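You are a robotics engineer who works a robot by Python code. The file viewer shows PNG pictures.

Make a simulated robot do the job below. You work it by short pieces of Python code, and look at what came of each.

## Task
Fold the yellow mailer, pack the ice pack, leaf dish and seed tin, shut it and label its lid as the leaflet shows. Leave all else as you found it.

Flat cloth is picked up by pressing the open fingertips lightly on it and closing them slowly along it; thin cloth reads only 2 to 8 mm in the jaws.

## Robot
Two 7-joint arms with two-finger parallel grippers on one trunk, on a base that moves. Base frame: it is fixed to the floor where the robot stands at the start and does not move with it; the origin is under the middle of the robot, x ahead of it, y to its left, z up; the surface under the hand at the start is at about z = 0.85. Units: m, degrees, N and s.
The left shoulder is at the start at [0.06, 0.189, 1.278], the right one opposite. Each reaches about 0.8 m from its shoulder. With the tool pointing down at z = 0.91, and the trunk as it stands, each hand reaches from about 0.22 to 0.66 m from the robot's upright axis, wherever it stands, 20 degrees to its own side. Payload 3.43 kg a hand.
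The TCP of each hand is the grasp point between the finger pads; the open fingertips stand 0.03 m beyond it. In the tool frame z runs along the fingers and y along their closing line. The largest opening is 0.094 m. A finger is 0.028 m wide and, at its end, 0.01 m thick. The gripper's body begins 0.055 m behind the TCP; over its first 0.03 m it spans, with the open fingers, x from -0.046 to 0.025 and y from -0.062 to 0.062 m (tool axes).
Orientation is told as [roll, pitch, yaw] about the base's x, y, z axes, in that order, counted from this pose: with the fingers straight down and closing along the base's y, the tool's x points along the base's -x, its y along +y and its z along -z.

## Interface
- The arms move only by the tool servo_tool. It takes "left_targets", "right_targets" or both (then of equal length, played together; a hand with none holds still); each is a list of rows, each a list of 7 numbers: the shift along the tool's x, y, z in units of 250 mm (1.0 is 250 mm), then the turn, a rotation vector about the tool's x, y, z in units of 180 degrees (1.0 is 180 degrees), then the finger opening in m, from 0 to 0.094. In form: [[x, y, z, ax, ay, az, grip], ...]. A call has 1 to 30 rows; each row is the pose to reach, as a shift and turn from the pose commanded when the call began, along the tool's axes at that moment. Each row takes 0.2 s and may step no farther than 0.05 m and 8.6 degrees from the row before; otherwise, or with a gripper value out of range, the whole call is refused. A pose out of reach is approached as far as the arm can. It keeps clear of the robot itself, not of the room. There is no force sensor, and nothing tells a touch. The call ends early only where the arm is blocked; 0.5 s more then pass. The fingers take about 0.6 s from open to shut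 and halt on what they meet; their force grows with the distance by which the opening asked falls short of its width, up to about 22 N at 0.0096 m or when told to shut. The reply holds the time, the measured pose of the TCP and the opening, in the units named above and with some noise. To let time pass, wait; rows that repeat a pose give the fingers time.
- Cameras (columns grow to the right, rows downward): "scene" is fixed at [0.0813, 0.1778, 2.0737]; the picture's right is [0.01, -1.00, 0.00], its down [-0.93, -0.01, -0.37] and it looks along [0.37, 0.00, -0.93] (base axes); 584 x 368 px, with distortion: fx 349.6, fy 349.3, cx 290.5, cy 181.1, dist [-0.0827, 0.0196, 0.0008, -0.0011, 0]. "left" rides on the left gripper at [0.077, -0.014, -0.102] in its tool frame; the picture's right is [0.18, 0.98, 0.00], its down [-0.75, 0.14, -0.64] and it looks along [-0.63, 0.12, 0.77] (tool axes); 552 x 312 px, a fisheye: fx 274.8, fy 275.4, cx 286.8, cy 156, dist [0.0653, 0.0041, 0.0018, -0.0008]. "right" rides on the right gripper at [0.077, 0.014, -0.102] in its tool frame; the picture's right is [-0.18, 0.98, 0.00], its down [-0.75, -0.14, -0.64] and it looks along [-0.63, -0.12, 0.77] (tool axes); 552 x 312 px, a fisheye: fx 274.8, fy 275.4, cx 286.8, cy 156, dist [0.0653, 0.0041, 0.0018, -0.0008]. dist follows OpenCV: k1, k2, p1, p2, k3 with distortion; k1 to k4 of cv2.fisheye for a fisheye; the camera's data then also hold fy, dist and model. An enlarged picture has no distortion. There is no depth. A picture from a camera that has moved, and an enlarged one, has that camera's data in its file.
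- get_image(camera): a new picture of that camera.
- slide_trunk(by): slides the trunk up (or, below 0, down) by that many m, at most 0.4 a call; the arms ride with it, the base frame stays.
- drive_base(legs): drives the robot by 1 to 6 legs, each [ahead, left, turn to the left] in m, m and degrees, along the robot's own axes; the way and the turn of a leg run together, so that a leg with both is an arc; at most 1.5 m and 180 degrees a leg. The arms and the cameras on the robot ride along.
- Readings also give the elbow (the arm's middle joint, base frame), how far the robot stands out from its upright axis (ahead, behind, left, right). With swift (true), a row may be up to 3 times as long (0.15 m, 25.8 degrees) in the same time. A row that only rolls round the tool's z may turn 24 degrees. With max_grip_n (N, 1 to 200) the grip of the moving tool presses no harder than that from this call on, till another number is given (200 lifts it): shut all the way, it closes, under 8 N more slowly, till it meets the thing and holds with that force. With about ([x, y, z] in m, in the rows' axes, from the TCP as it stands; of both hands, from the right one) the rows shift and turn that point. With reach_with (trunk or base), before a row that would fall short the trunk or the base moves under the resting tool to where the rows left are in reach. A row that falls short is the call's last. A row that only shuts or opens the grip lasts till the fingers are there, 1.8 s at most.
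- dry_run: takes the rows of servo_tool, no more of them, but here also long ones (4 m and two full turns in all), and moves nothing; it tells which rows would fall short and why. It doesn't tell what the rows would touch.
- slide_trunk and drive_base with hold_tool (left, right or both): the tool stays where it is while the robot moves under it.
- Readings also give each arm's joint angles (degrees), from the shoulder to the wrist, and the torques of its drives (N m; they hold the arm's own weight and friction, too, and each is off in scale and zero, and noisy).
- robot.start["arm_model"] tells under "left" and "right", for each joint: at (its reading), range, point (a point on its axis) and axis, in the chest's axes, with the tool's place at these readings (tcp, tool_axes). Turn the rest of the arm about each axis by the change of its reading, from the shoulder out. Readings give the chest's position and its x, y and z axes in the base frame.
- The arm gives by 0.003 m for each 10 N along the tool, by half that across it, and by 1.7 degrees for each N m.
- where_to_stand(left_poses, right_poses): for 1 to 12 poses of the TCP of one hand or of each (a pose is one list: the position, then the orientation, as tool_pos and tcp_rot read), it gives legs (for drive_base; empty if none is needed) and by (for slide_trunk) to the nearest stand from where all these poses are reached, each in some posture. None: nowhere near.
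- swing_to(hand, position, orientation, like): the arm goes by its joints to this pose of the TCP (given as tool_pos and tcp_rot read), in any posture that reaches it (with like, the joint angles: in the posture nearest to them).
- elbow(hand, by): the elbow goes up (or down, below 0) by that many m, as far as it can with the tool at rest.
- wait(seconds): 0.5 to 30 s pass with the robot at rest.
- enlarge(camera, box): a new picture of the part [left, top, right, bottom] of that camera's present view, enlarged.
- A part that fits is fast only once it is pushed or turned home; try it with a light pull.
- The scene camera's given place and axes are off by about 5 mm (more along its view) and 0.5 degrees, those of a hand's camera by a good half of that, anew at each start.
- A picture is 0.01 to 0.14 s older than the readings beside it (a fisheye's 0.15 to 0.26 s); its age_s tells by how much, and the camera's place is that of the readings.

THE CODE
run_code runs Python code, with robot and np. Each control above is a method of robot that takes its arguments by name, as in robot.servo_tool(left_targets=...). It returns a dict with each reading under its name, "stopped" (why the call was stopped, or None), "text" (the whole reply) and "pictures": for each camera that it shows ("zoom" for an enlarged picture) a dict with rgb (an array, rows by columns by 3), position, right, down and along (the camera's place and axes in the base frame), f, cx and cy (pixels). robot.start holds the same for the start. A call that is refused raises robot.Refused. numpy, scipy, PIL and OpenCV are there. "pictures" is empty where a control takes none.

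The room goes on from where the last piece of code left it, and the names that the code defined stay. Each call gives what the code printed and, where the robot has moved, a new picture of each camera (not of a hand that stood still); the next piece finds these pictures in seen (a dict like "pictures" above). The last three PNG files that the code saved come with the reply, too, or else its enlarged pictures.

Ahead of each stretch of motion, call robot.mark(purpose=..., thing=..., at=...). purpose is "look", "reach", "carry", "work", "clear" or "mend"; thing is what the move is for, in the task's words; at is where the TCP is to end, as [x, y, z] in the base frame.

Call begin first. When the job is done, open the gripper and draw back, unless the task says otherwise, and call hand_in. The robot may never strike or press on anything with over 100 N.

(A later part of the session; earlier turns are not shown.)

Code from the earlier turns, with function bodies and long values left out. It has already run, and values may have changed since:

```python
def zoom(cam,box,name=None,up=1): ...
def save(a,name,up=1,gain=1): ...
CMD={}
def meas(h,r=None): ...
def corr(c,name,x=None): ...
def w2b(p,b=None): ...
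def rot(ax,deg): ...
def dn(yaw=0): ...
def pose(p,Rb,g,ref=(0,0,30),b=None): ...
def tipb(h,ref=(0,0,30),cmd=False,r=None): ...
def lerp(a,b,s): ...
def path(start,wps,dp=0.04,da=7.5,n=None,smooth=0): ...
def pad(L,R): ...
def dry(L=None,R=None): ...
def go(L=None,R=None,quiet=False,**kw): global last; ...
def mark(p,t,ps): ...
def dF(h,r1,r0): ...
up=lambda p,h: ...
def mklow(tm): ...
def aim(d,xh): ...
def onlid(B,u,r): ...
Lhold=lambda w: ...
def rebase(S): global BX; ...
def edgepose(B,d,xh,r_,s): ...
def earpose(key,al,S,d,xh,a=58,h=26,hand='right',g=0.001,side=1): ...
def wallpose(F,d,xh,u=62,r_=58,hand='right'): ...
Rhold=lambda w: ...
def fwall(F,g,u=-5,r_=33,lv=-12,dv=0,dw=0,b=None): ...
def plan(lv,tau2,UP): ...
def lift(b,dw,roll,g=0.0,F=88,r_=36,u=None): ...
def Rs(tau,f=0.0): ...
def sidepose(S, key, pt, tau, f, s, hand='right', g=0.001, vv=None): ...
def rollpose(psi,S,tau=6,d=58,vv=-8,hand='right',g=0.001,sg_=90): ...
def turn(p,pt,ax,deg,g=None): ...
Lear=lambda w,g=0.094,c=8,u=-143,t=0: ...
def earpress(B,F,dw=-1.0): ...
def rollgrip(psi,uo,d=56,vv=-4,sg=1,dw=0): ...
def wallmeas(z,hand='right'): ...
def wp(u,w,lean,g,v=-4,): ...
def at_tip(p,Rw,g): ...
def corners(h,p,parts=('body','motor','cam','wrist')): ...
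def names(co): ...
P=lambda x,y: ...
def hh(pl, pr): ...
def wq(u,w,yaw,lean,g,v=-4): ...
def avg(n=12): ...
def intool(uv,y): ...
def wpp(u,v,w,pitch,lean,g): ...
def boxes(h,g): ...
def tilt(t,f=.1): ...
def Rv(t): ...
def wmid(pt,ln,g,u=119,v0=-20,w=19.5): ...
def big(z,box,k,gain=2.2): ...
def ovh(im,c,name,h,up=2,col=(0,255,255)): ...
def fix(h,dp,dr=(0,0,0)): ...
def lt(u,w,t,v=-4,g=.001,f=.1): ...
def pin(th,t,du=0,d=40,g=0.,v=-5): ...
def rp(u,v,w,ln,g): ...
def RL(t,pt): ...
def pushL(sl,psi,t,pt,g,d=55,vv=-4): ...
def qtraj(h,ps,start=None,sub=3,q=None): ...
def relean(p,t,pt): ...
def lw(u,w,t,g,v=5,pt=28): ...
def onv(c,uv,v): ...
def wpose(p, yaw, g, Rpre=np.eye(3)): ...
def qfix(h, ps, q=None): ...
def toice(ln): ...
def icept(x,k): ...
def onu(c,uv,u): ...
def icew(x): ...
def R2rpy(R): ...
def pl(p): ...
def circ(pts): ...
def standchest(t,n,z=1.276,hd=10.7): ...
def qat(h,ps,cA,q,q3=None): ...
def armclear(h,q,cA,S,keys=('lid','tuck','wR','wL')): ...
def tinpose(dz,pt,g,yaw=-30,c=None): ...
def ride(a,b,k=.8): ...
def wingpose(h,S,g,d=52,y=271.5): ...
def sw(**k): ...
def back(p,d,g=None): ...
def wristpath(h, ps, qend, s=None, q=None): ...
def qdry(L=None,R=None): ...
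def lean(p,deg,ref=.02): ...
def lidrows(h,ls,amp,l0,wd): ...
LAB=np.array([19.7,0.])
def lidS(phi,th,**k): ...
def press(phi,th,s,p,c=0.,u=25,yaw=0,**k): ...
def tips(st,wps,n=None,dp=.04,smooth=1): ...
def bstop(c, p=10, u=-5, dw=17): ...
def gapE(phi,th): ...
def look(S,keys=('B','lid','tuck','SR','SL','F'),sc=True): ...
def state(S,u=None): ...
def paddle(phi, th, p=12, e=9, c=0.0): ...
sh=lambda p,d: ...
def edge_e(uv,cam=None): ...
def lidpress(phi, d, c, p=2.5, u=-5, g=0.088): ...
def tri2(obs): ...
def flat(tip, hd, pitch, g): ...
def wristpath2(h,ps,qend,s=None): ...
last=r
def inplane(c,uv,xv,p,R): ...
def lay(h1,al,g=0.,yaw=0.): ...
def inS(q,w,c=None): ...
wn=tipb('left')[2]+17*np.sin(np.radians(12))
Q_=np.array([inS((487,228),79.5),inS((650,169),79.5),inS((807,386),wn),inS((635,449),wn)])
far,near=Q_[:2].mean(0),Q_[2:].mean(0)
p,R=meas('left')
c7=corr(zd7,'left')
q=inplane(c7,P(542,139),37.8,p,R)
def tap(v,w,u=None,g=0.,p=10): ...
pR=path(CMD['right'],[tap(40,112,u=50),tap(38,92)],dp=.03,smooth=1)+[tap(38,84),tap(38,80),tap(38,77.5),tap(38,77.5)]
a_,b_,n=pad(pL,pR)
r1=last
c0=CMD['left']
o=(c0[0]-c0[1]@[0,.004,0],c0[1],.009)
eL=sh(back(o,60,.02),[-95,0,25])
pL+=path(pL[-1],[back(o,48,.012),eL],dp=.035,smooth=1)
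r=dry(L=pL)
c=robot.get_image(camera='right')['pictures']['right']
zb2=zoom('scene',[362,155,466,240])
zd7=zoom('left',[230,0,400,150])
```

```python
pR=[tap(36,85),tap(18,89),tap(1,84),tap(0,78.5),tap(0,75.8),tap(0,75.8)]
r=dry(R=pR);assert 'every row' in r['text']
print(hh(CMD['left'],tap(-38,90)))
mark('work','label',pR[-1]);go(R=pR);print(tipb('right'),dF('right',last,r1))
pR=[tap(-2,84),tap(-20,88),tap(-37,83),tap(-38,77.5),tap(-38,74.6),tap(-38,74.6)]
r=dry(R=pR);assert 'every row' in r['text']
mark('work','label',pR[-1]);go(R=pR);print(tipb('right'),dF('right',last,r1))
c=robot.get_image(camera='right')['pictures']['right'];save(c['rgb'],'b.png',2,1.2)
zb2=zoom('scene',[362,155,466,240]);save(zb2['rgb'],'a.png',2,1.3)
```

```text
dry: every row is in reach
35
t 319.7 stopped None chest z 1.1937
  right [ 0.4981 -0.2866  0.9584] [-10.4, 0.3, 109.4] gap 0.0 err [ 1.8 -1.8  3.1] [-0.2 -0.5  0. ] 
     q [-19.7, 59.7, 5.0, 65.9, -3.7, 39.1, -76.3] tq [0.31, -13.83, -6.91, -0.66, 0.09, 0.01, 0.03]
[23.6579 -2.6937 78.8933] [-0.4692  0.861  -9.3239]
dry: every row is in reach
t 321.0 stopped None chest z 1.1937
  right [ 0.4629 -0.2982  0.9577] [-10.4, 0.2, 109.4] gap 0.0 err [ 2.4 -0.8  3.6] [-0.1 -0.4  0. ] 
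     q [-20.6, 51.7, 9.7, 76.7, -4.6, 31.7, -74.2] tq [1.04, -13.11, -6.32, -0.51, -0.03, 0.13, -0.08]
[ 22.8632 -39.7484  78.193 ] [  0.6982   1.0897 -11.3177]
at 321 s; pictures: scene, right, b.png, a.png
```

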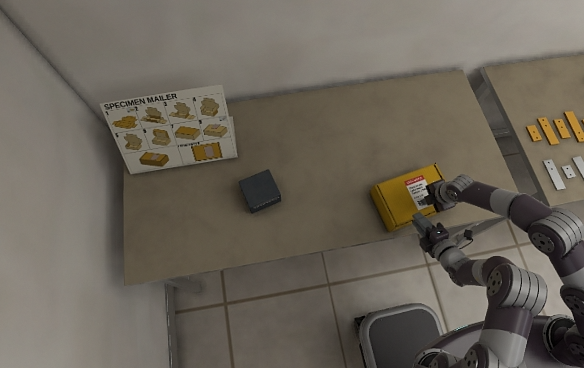

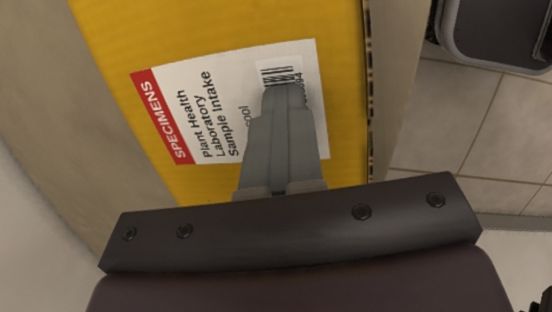

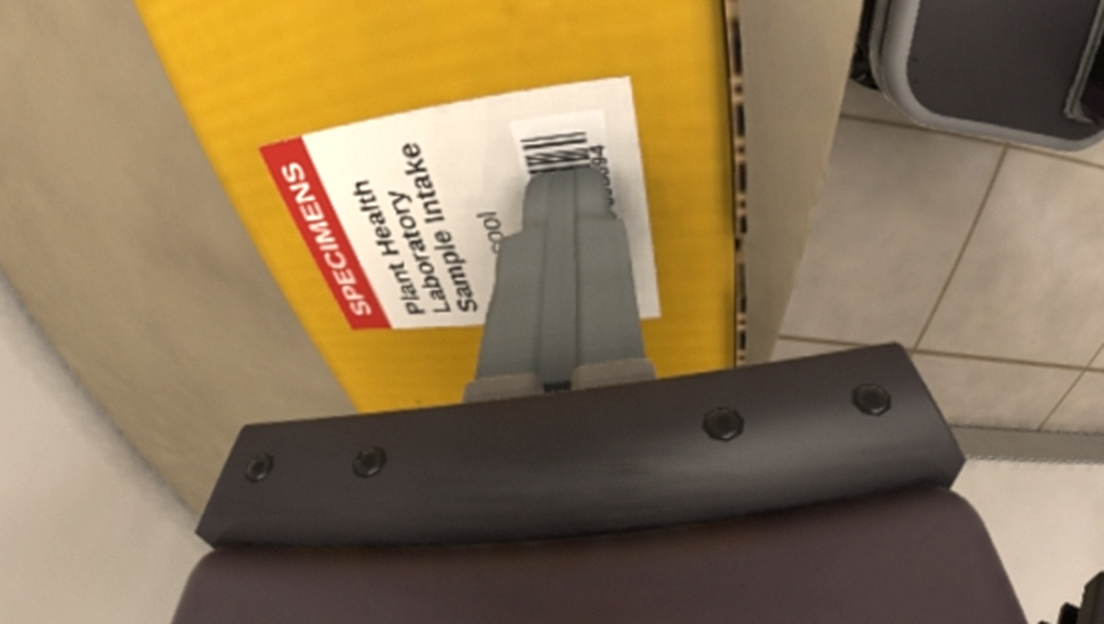

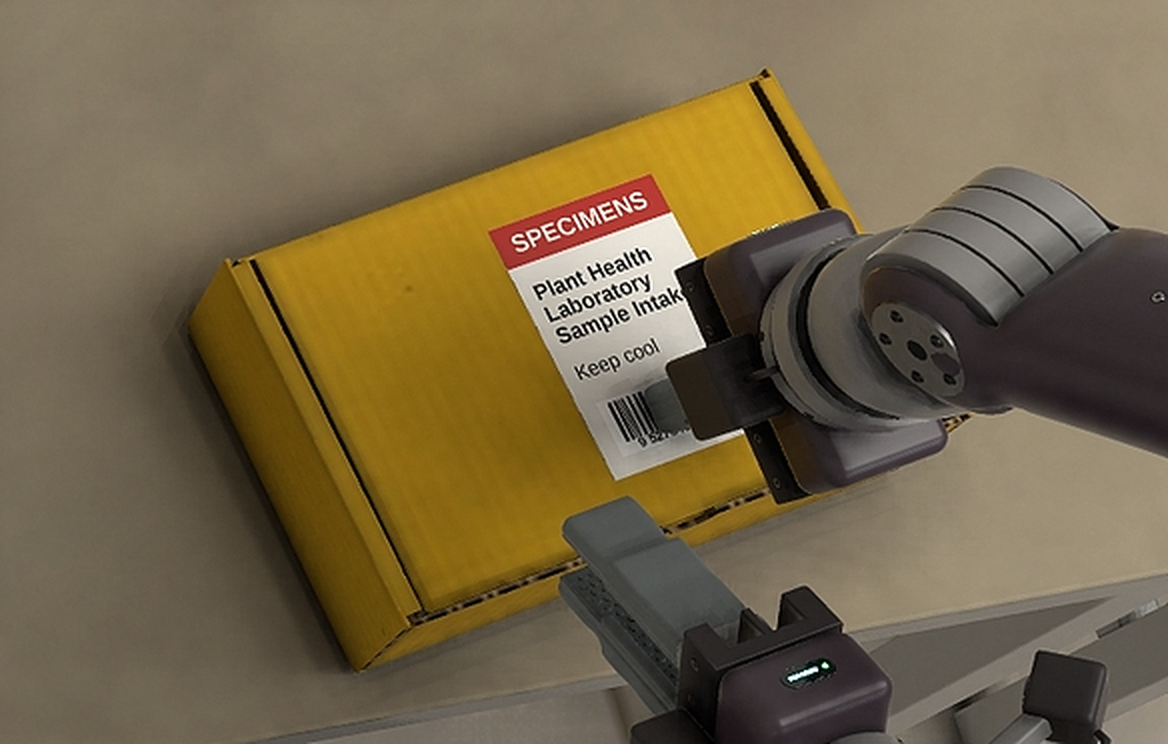

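```python
c1=CMD['right'];eR=pose([190,-70,185],rot('u',10)@dn(90),.07)
pR=[up(c1,.008)]+path(up(c1,.008),[(c1[0]+[0,0,.04],c1[1],.01),eR],dp=.04,smooth=1)
c0=CMD['left'];eL=sh((c0[0],c0[1],.07),[-120,0,45]);pL=path(c0,[eL],n=len(pR))
r=dry(pL,pR);assert 'every row' in r['text']
mark('clear','mailer',eR);go(pL,pR);print(tipb('left'),tipb('right'))
zb3=zoom('scene',[362,155,466,240]);save(zb3['rgb'],'a.png',2,1.3)
c=robot.get_image(camera='right')['pictures']['right'];save(c['rgb'],'b.png',2,1.2)
c=robot.get_image(camera='scene')['pictures']['scene'];save(np.vstack([robot.start['pictures']['scene']['rgb'],c['rgb']]),'c.png',2,1.3)
```

```text
dry: every row is in reach
t 323.1 stopped None chest z 1.1931
  left [ 0.3257 -0.1214  1.0598] [-59.8, -0.1, 109.6] gap 0.0699 err [ 5.8 -0.2  0.1] [0.  0.2 0.2] 
     q [-7.8, -2.9, 54.4, 118.7, 18.6, -50.6, 86.2] tq [0.42, -7.08, -8.04, -2.67, -0.05, -1.19, -0.06]
  right [ 0.4929 -0.4682  1.0661] [-10.5, 0.3, 109.6] gap 0.0696 err [ 2.8 -2.3  1.6] [-0.1 -0.6  0.2] 
     q [0.1, 34.5, 8.7, 86.9, 2.1, 39.3, -100.4] tq [0.83, -15.3, -8.29, -1.74, 0.02, -0.26, -0.03]
[-189.6807  -89.9632  194.7094] [193.214  -67.8325 186.6028]
at 323 s; pictures: scene, right, left, a.png, b.png, c.png
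```

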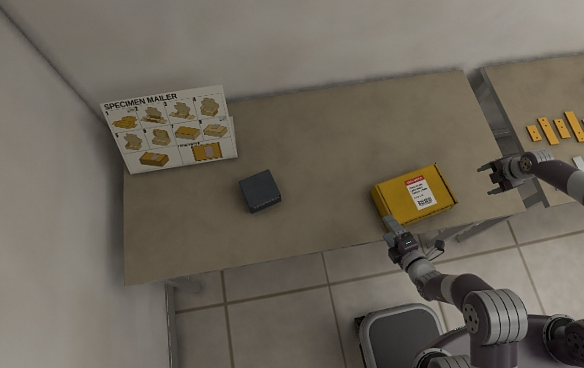

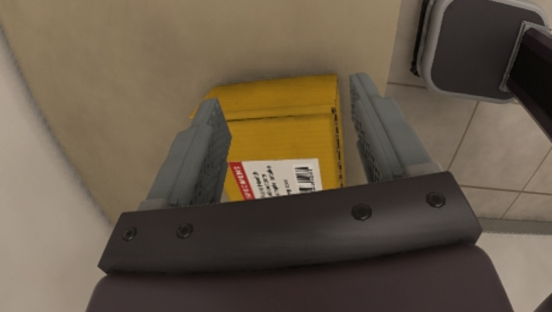

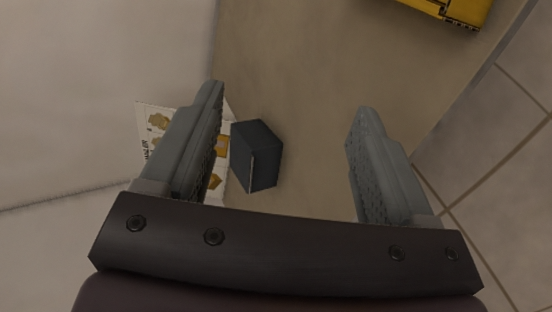

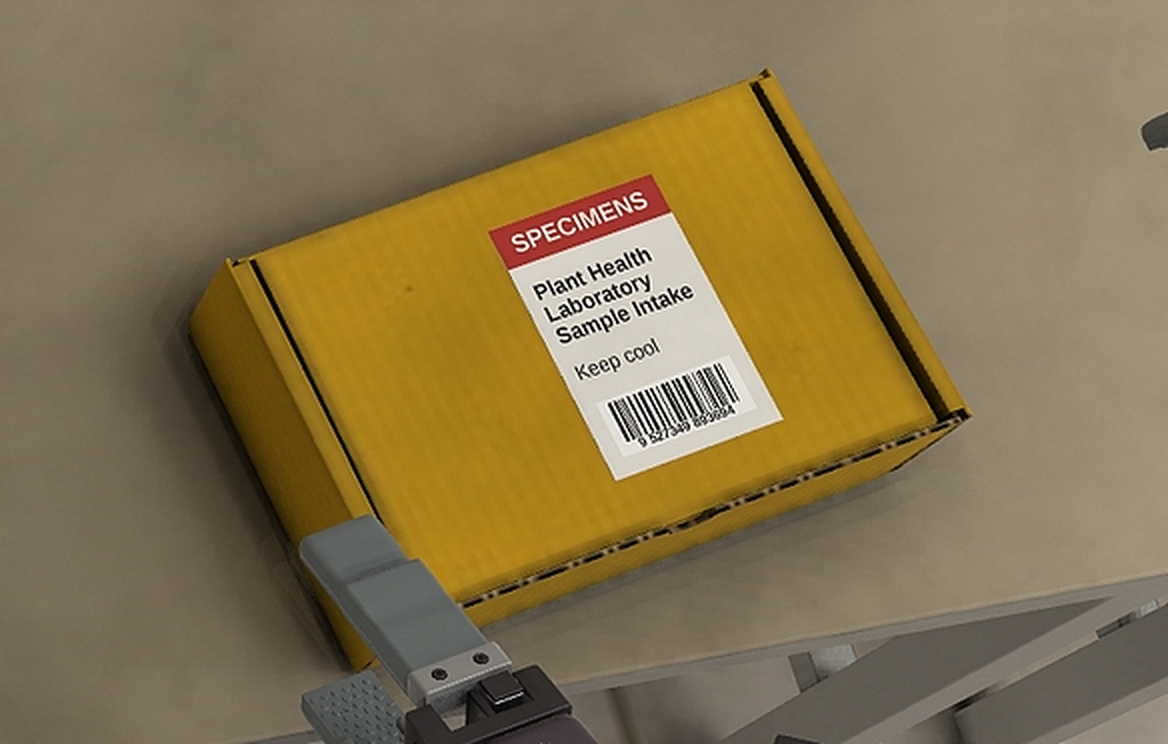

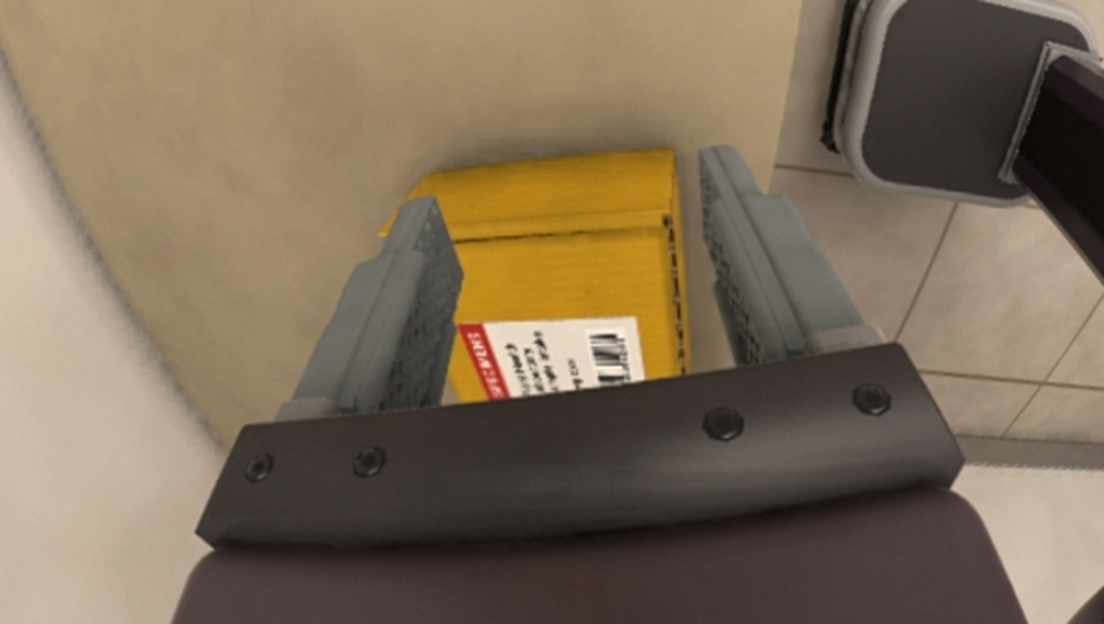

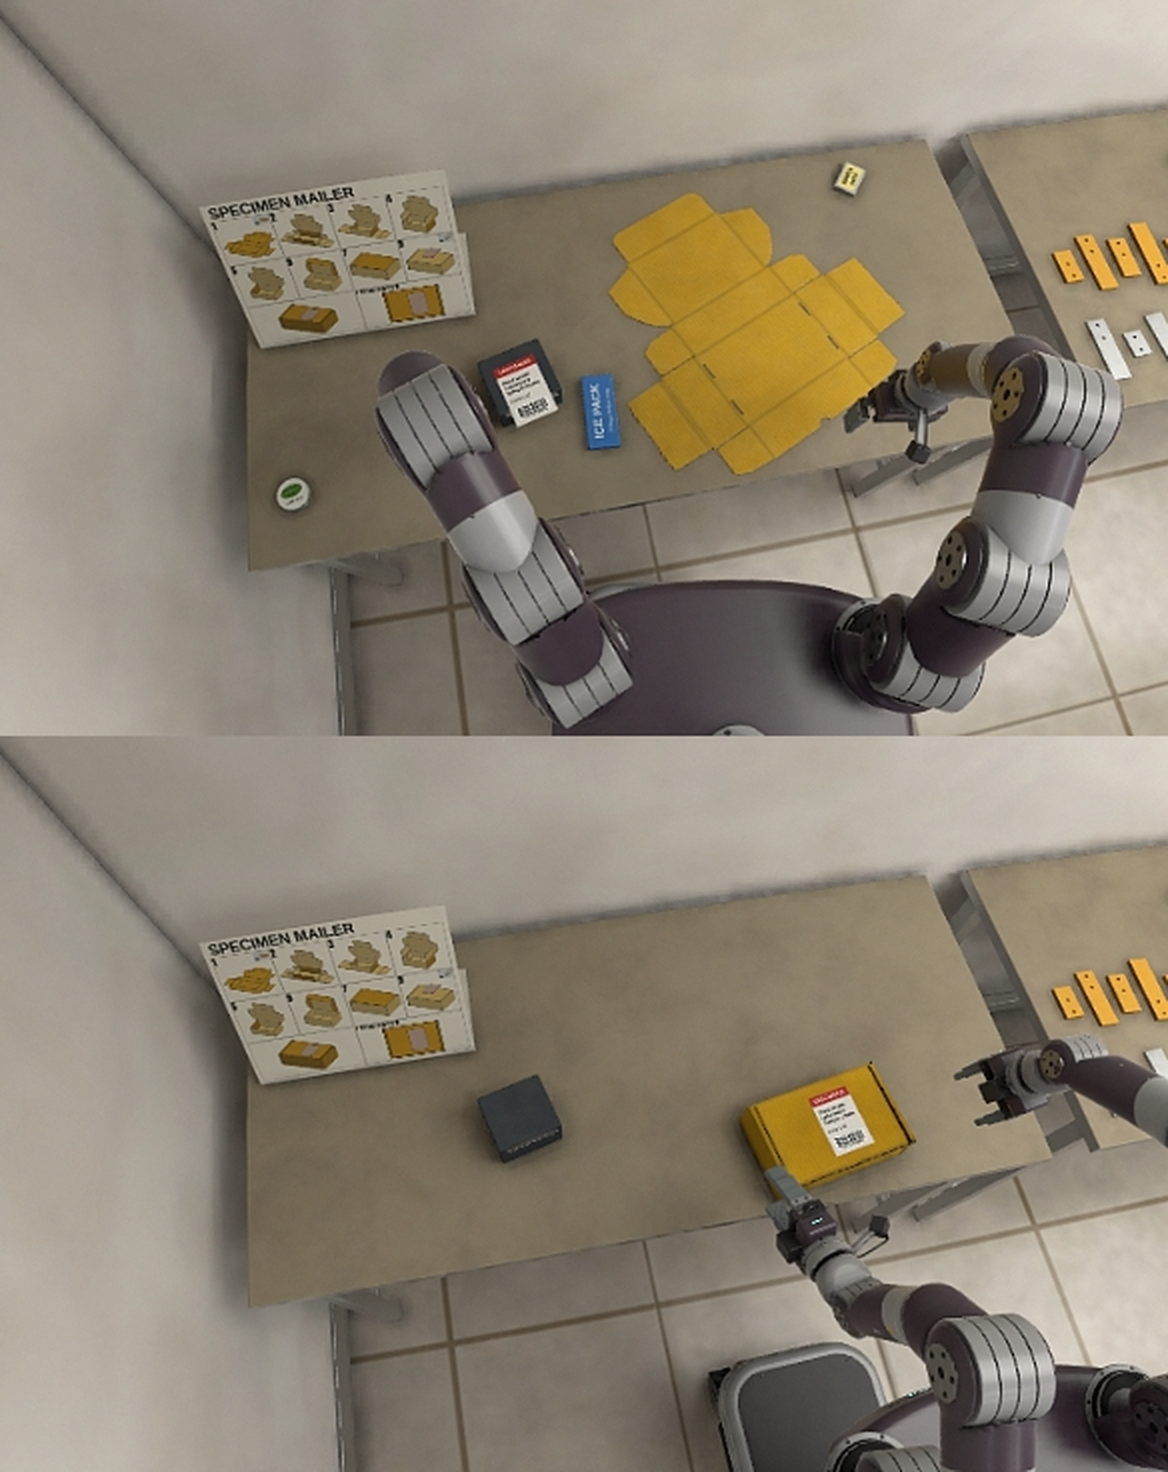

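```python
r=robot.wait(seconds=3)
print(r['text'][:1200])
zf=zoom('scene',[362,155,466,240],'final_zoom.png',2)
im=robot.get_image(camera='scene')
from PIL import Image
Image.fromarray(im['pictures']['scene']['rgb']).resize((1168,736),Image.LANCZOS).save('final_scene.png')
try:
    c=corr(zf,'scene')
    for q,w in [((489,230),78.5),((652,174),78.5),((782,419),75.5),((616,480),75.5)]:
        print(q,inS(q,w,c))
except Exception as e:
    print('err',e)
```

```text
t: 326.1
left_tool_pos: [0.3256, -0.1218, 1.0599]
left_tcp_rot: [-59.8, -0.2, 109.5]
left_finger_gap: 0.0699
left_joint angles: [-7.9, -2.9, 54.4, 118.7, 18.7, -50.6, 86.2]
left_joint torques: [1.0, -7.18, -7.96, -2.48, 0.0, -1.08, -0.01]
left_elbow: [0.0751, -0.188, 1.4227]
right_tool_pos: [0.4926, -0.4683, 1.066]
right_tcp_rot: [-10.5, 0.3, 109.6]
right_finger_gap: 0.0696
right_joint angles: [0.1, 34.6, 8.7, 87.0, 2.1, 39.3, -100.3]
right_joint torques: [0.71, -15.28, -8.56, -1.74, -0.02, -0.22, 0.01]
right_elbow: [0.2298, -0.5244, 1.4164]
trunk travel left (down, up): [-0.766, 0.224]
robot x, y, heading: [-0.0886, -0.3882, 10.9]
stands out: [0.603, 0.232, 0.263, 0.292]
chest position: [-0.0817, -0.3905, 1.1931]
chest axes: [[0.982, 0.1888, -0.0016], [-0.1888, 0.982, 0.0001], [0.0016, 0.0002, 1.0]]
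(489, 230) [-18.1262  56.0627]
(652, 174) [56.8764 55.3963]
(782, 419) [ 56.305  -57.3482]
(616, 480) [-18.5488 -57.336 ]
at 326 s; pictures: scene, final_zoom.png, final_scene.png
```

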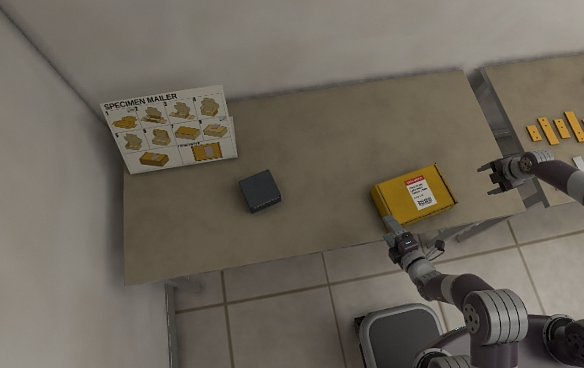

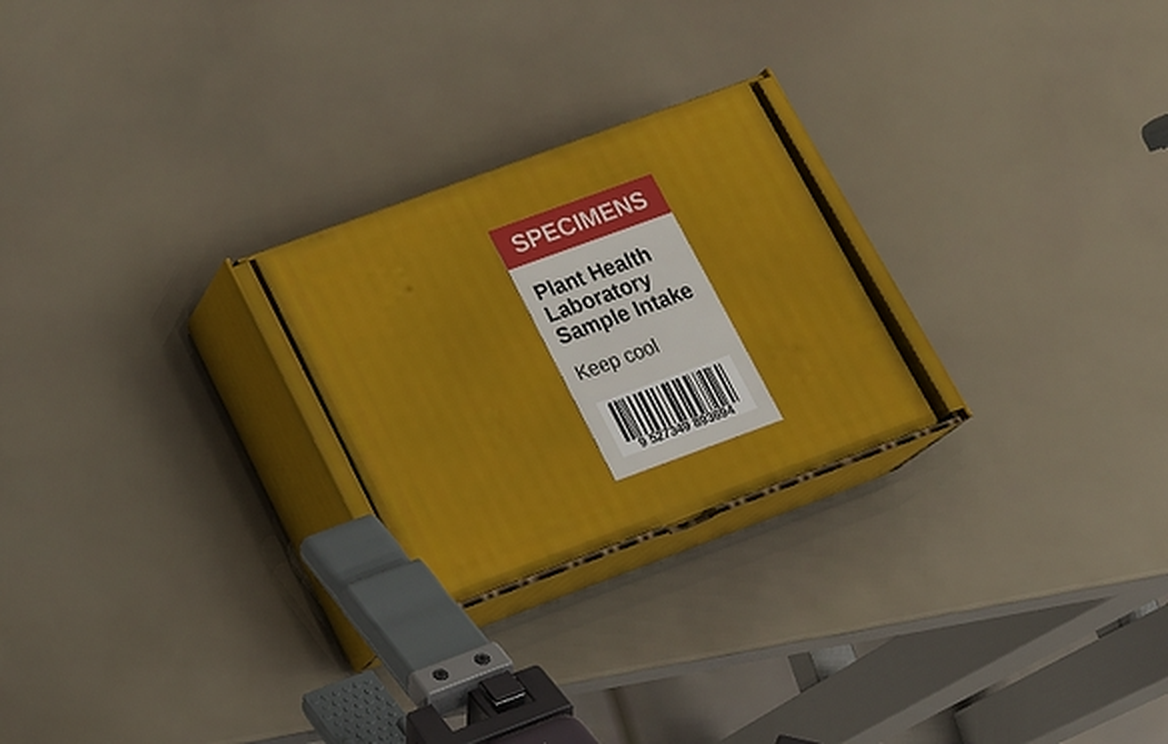

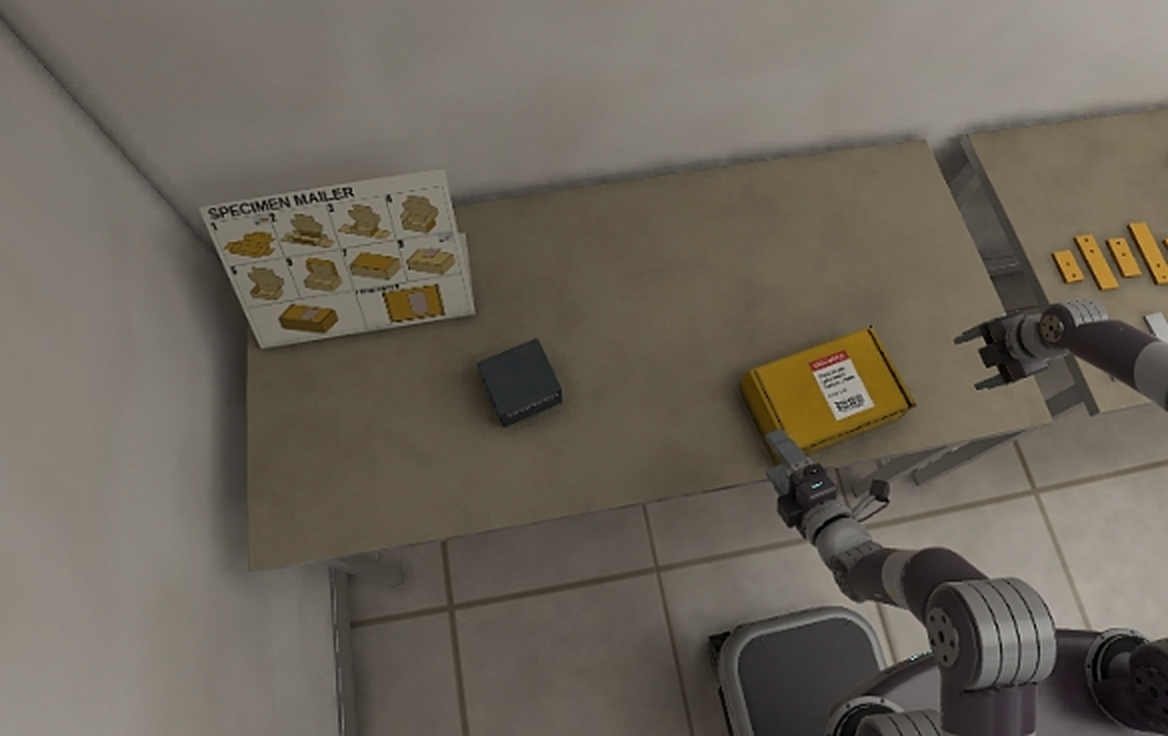

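Request:
hand_in()

```text
Handed in.
```

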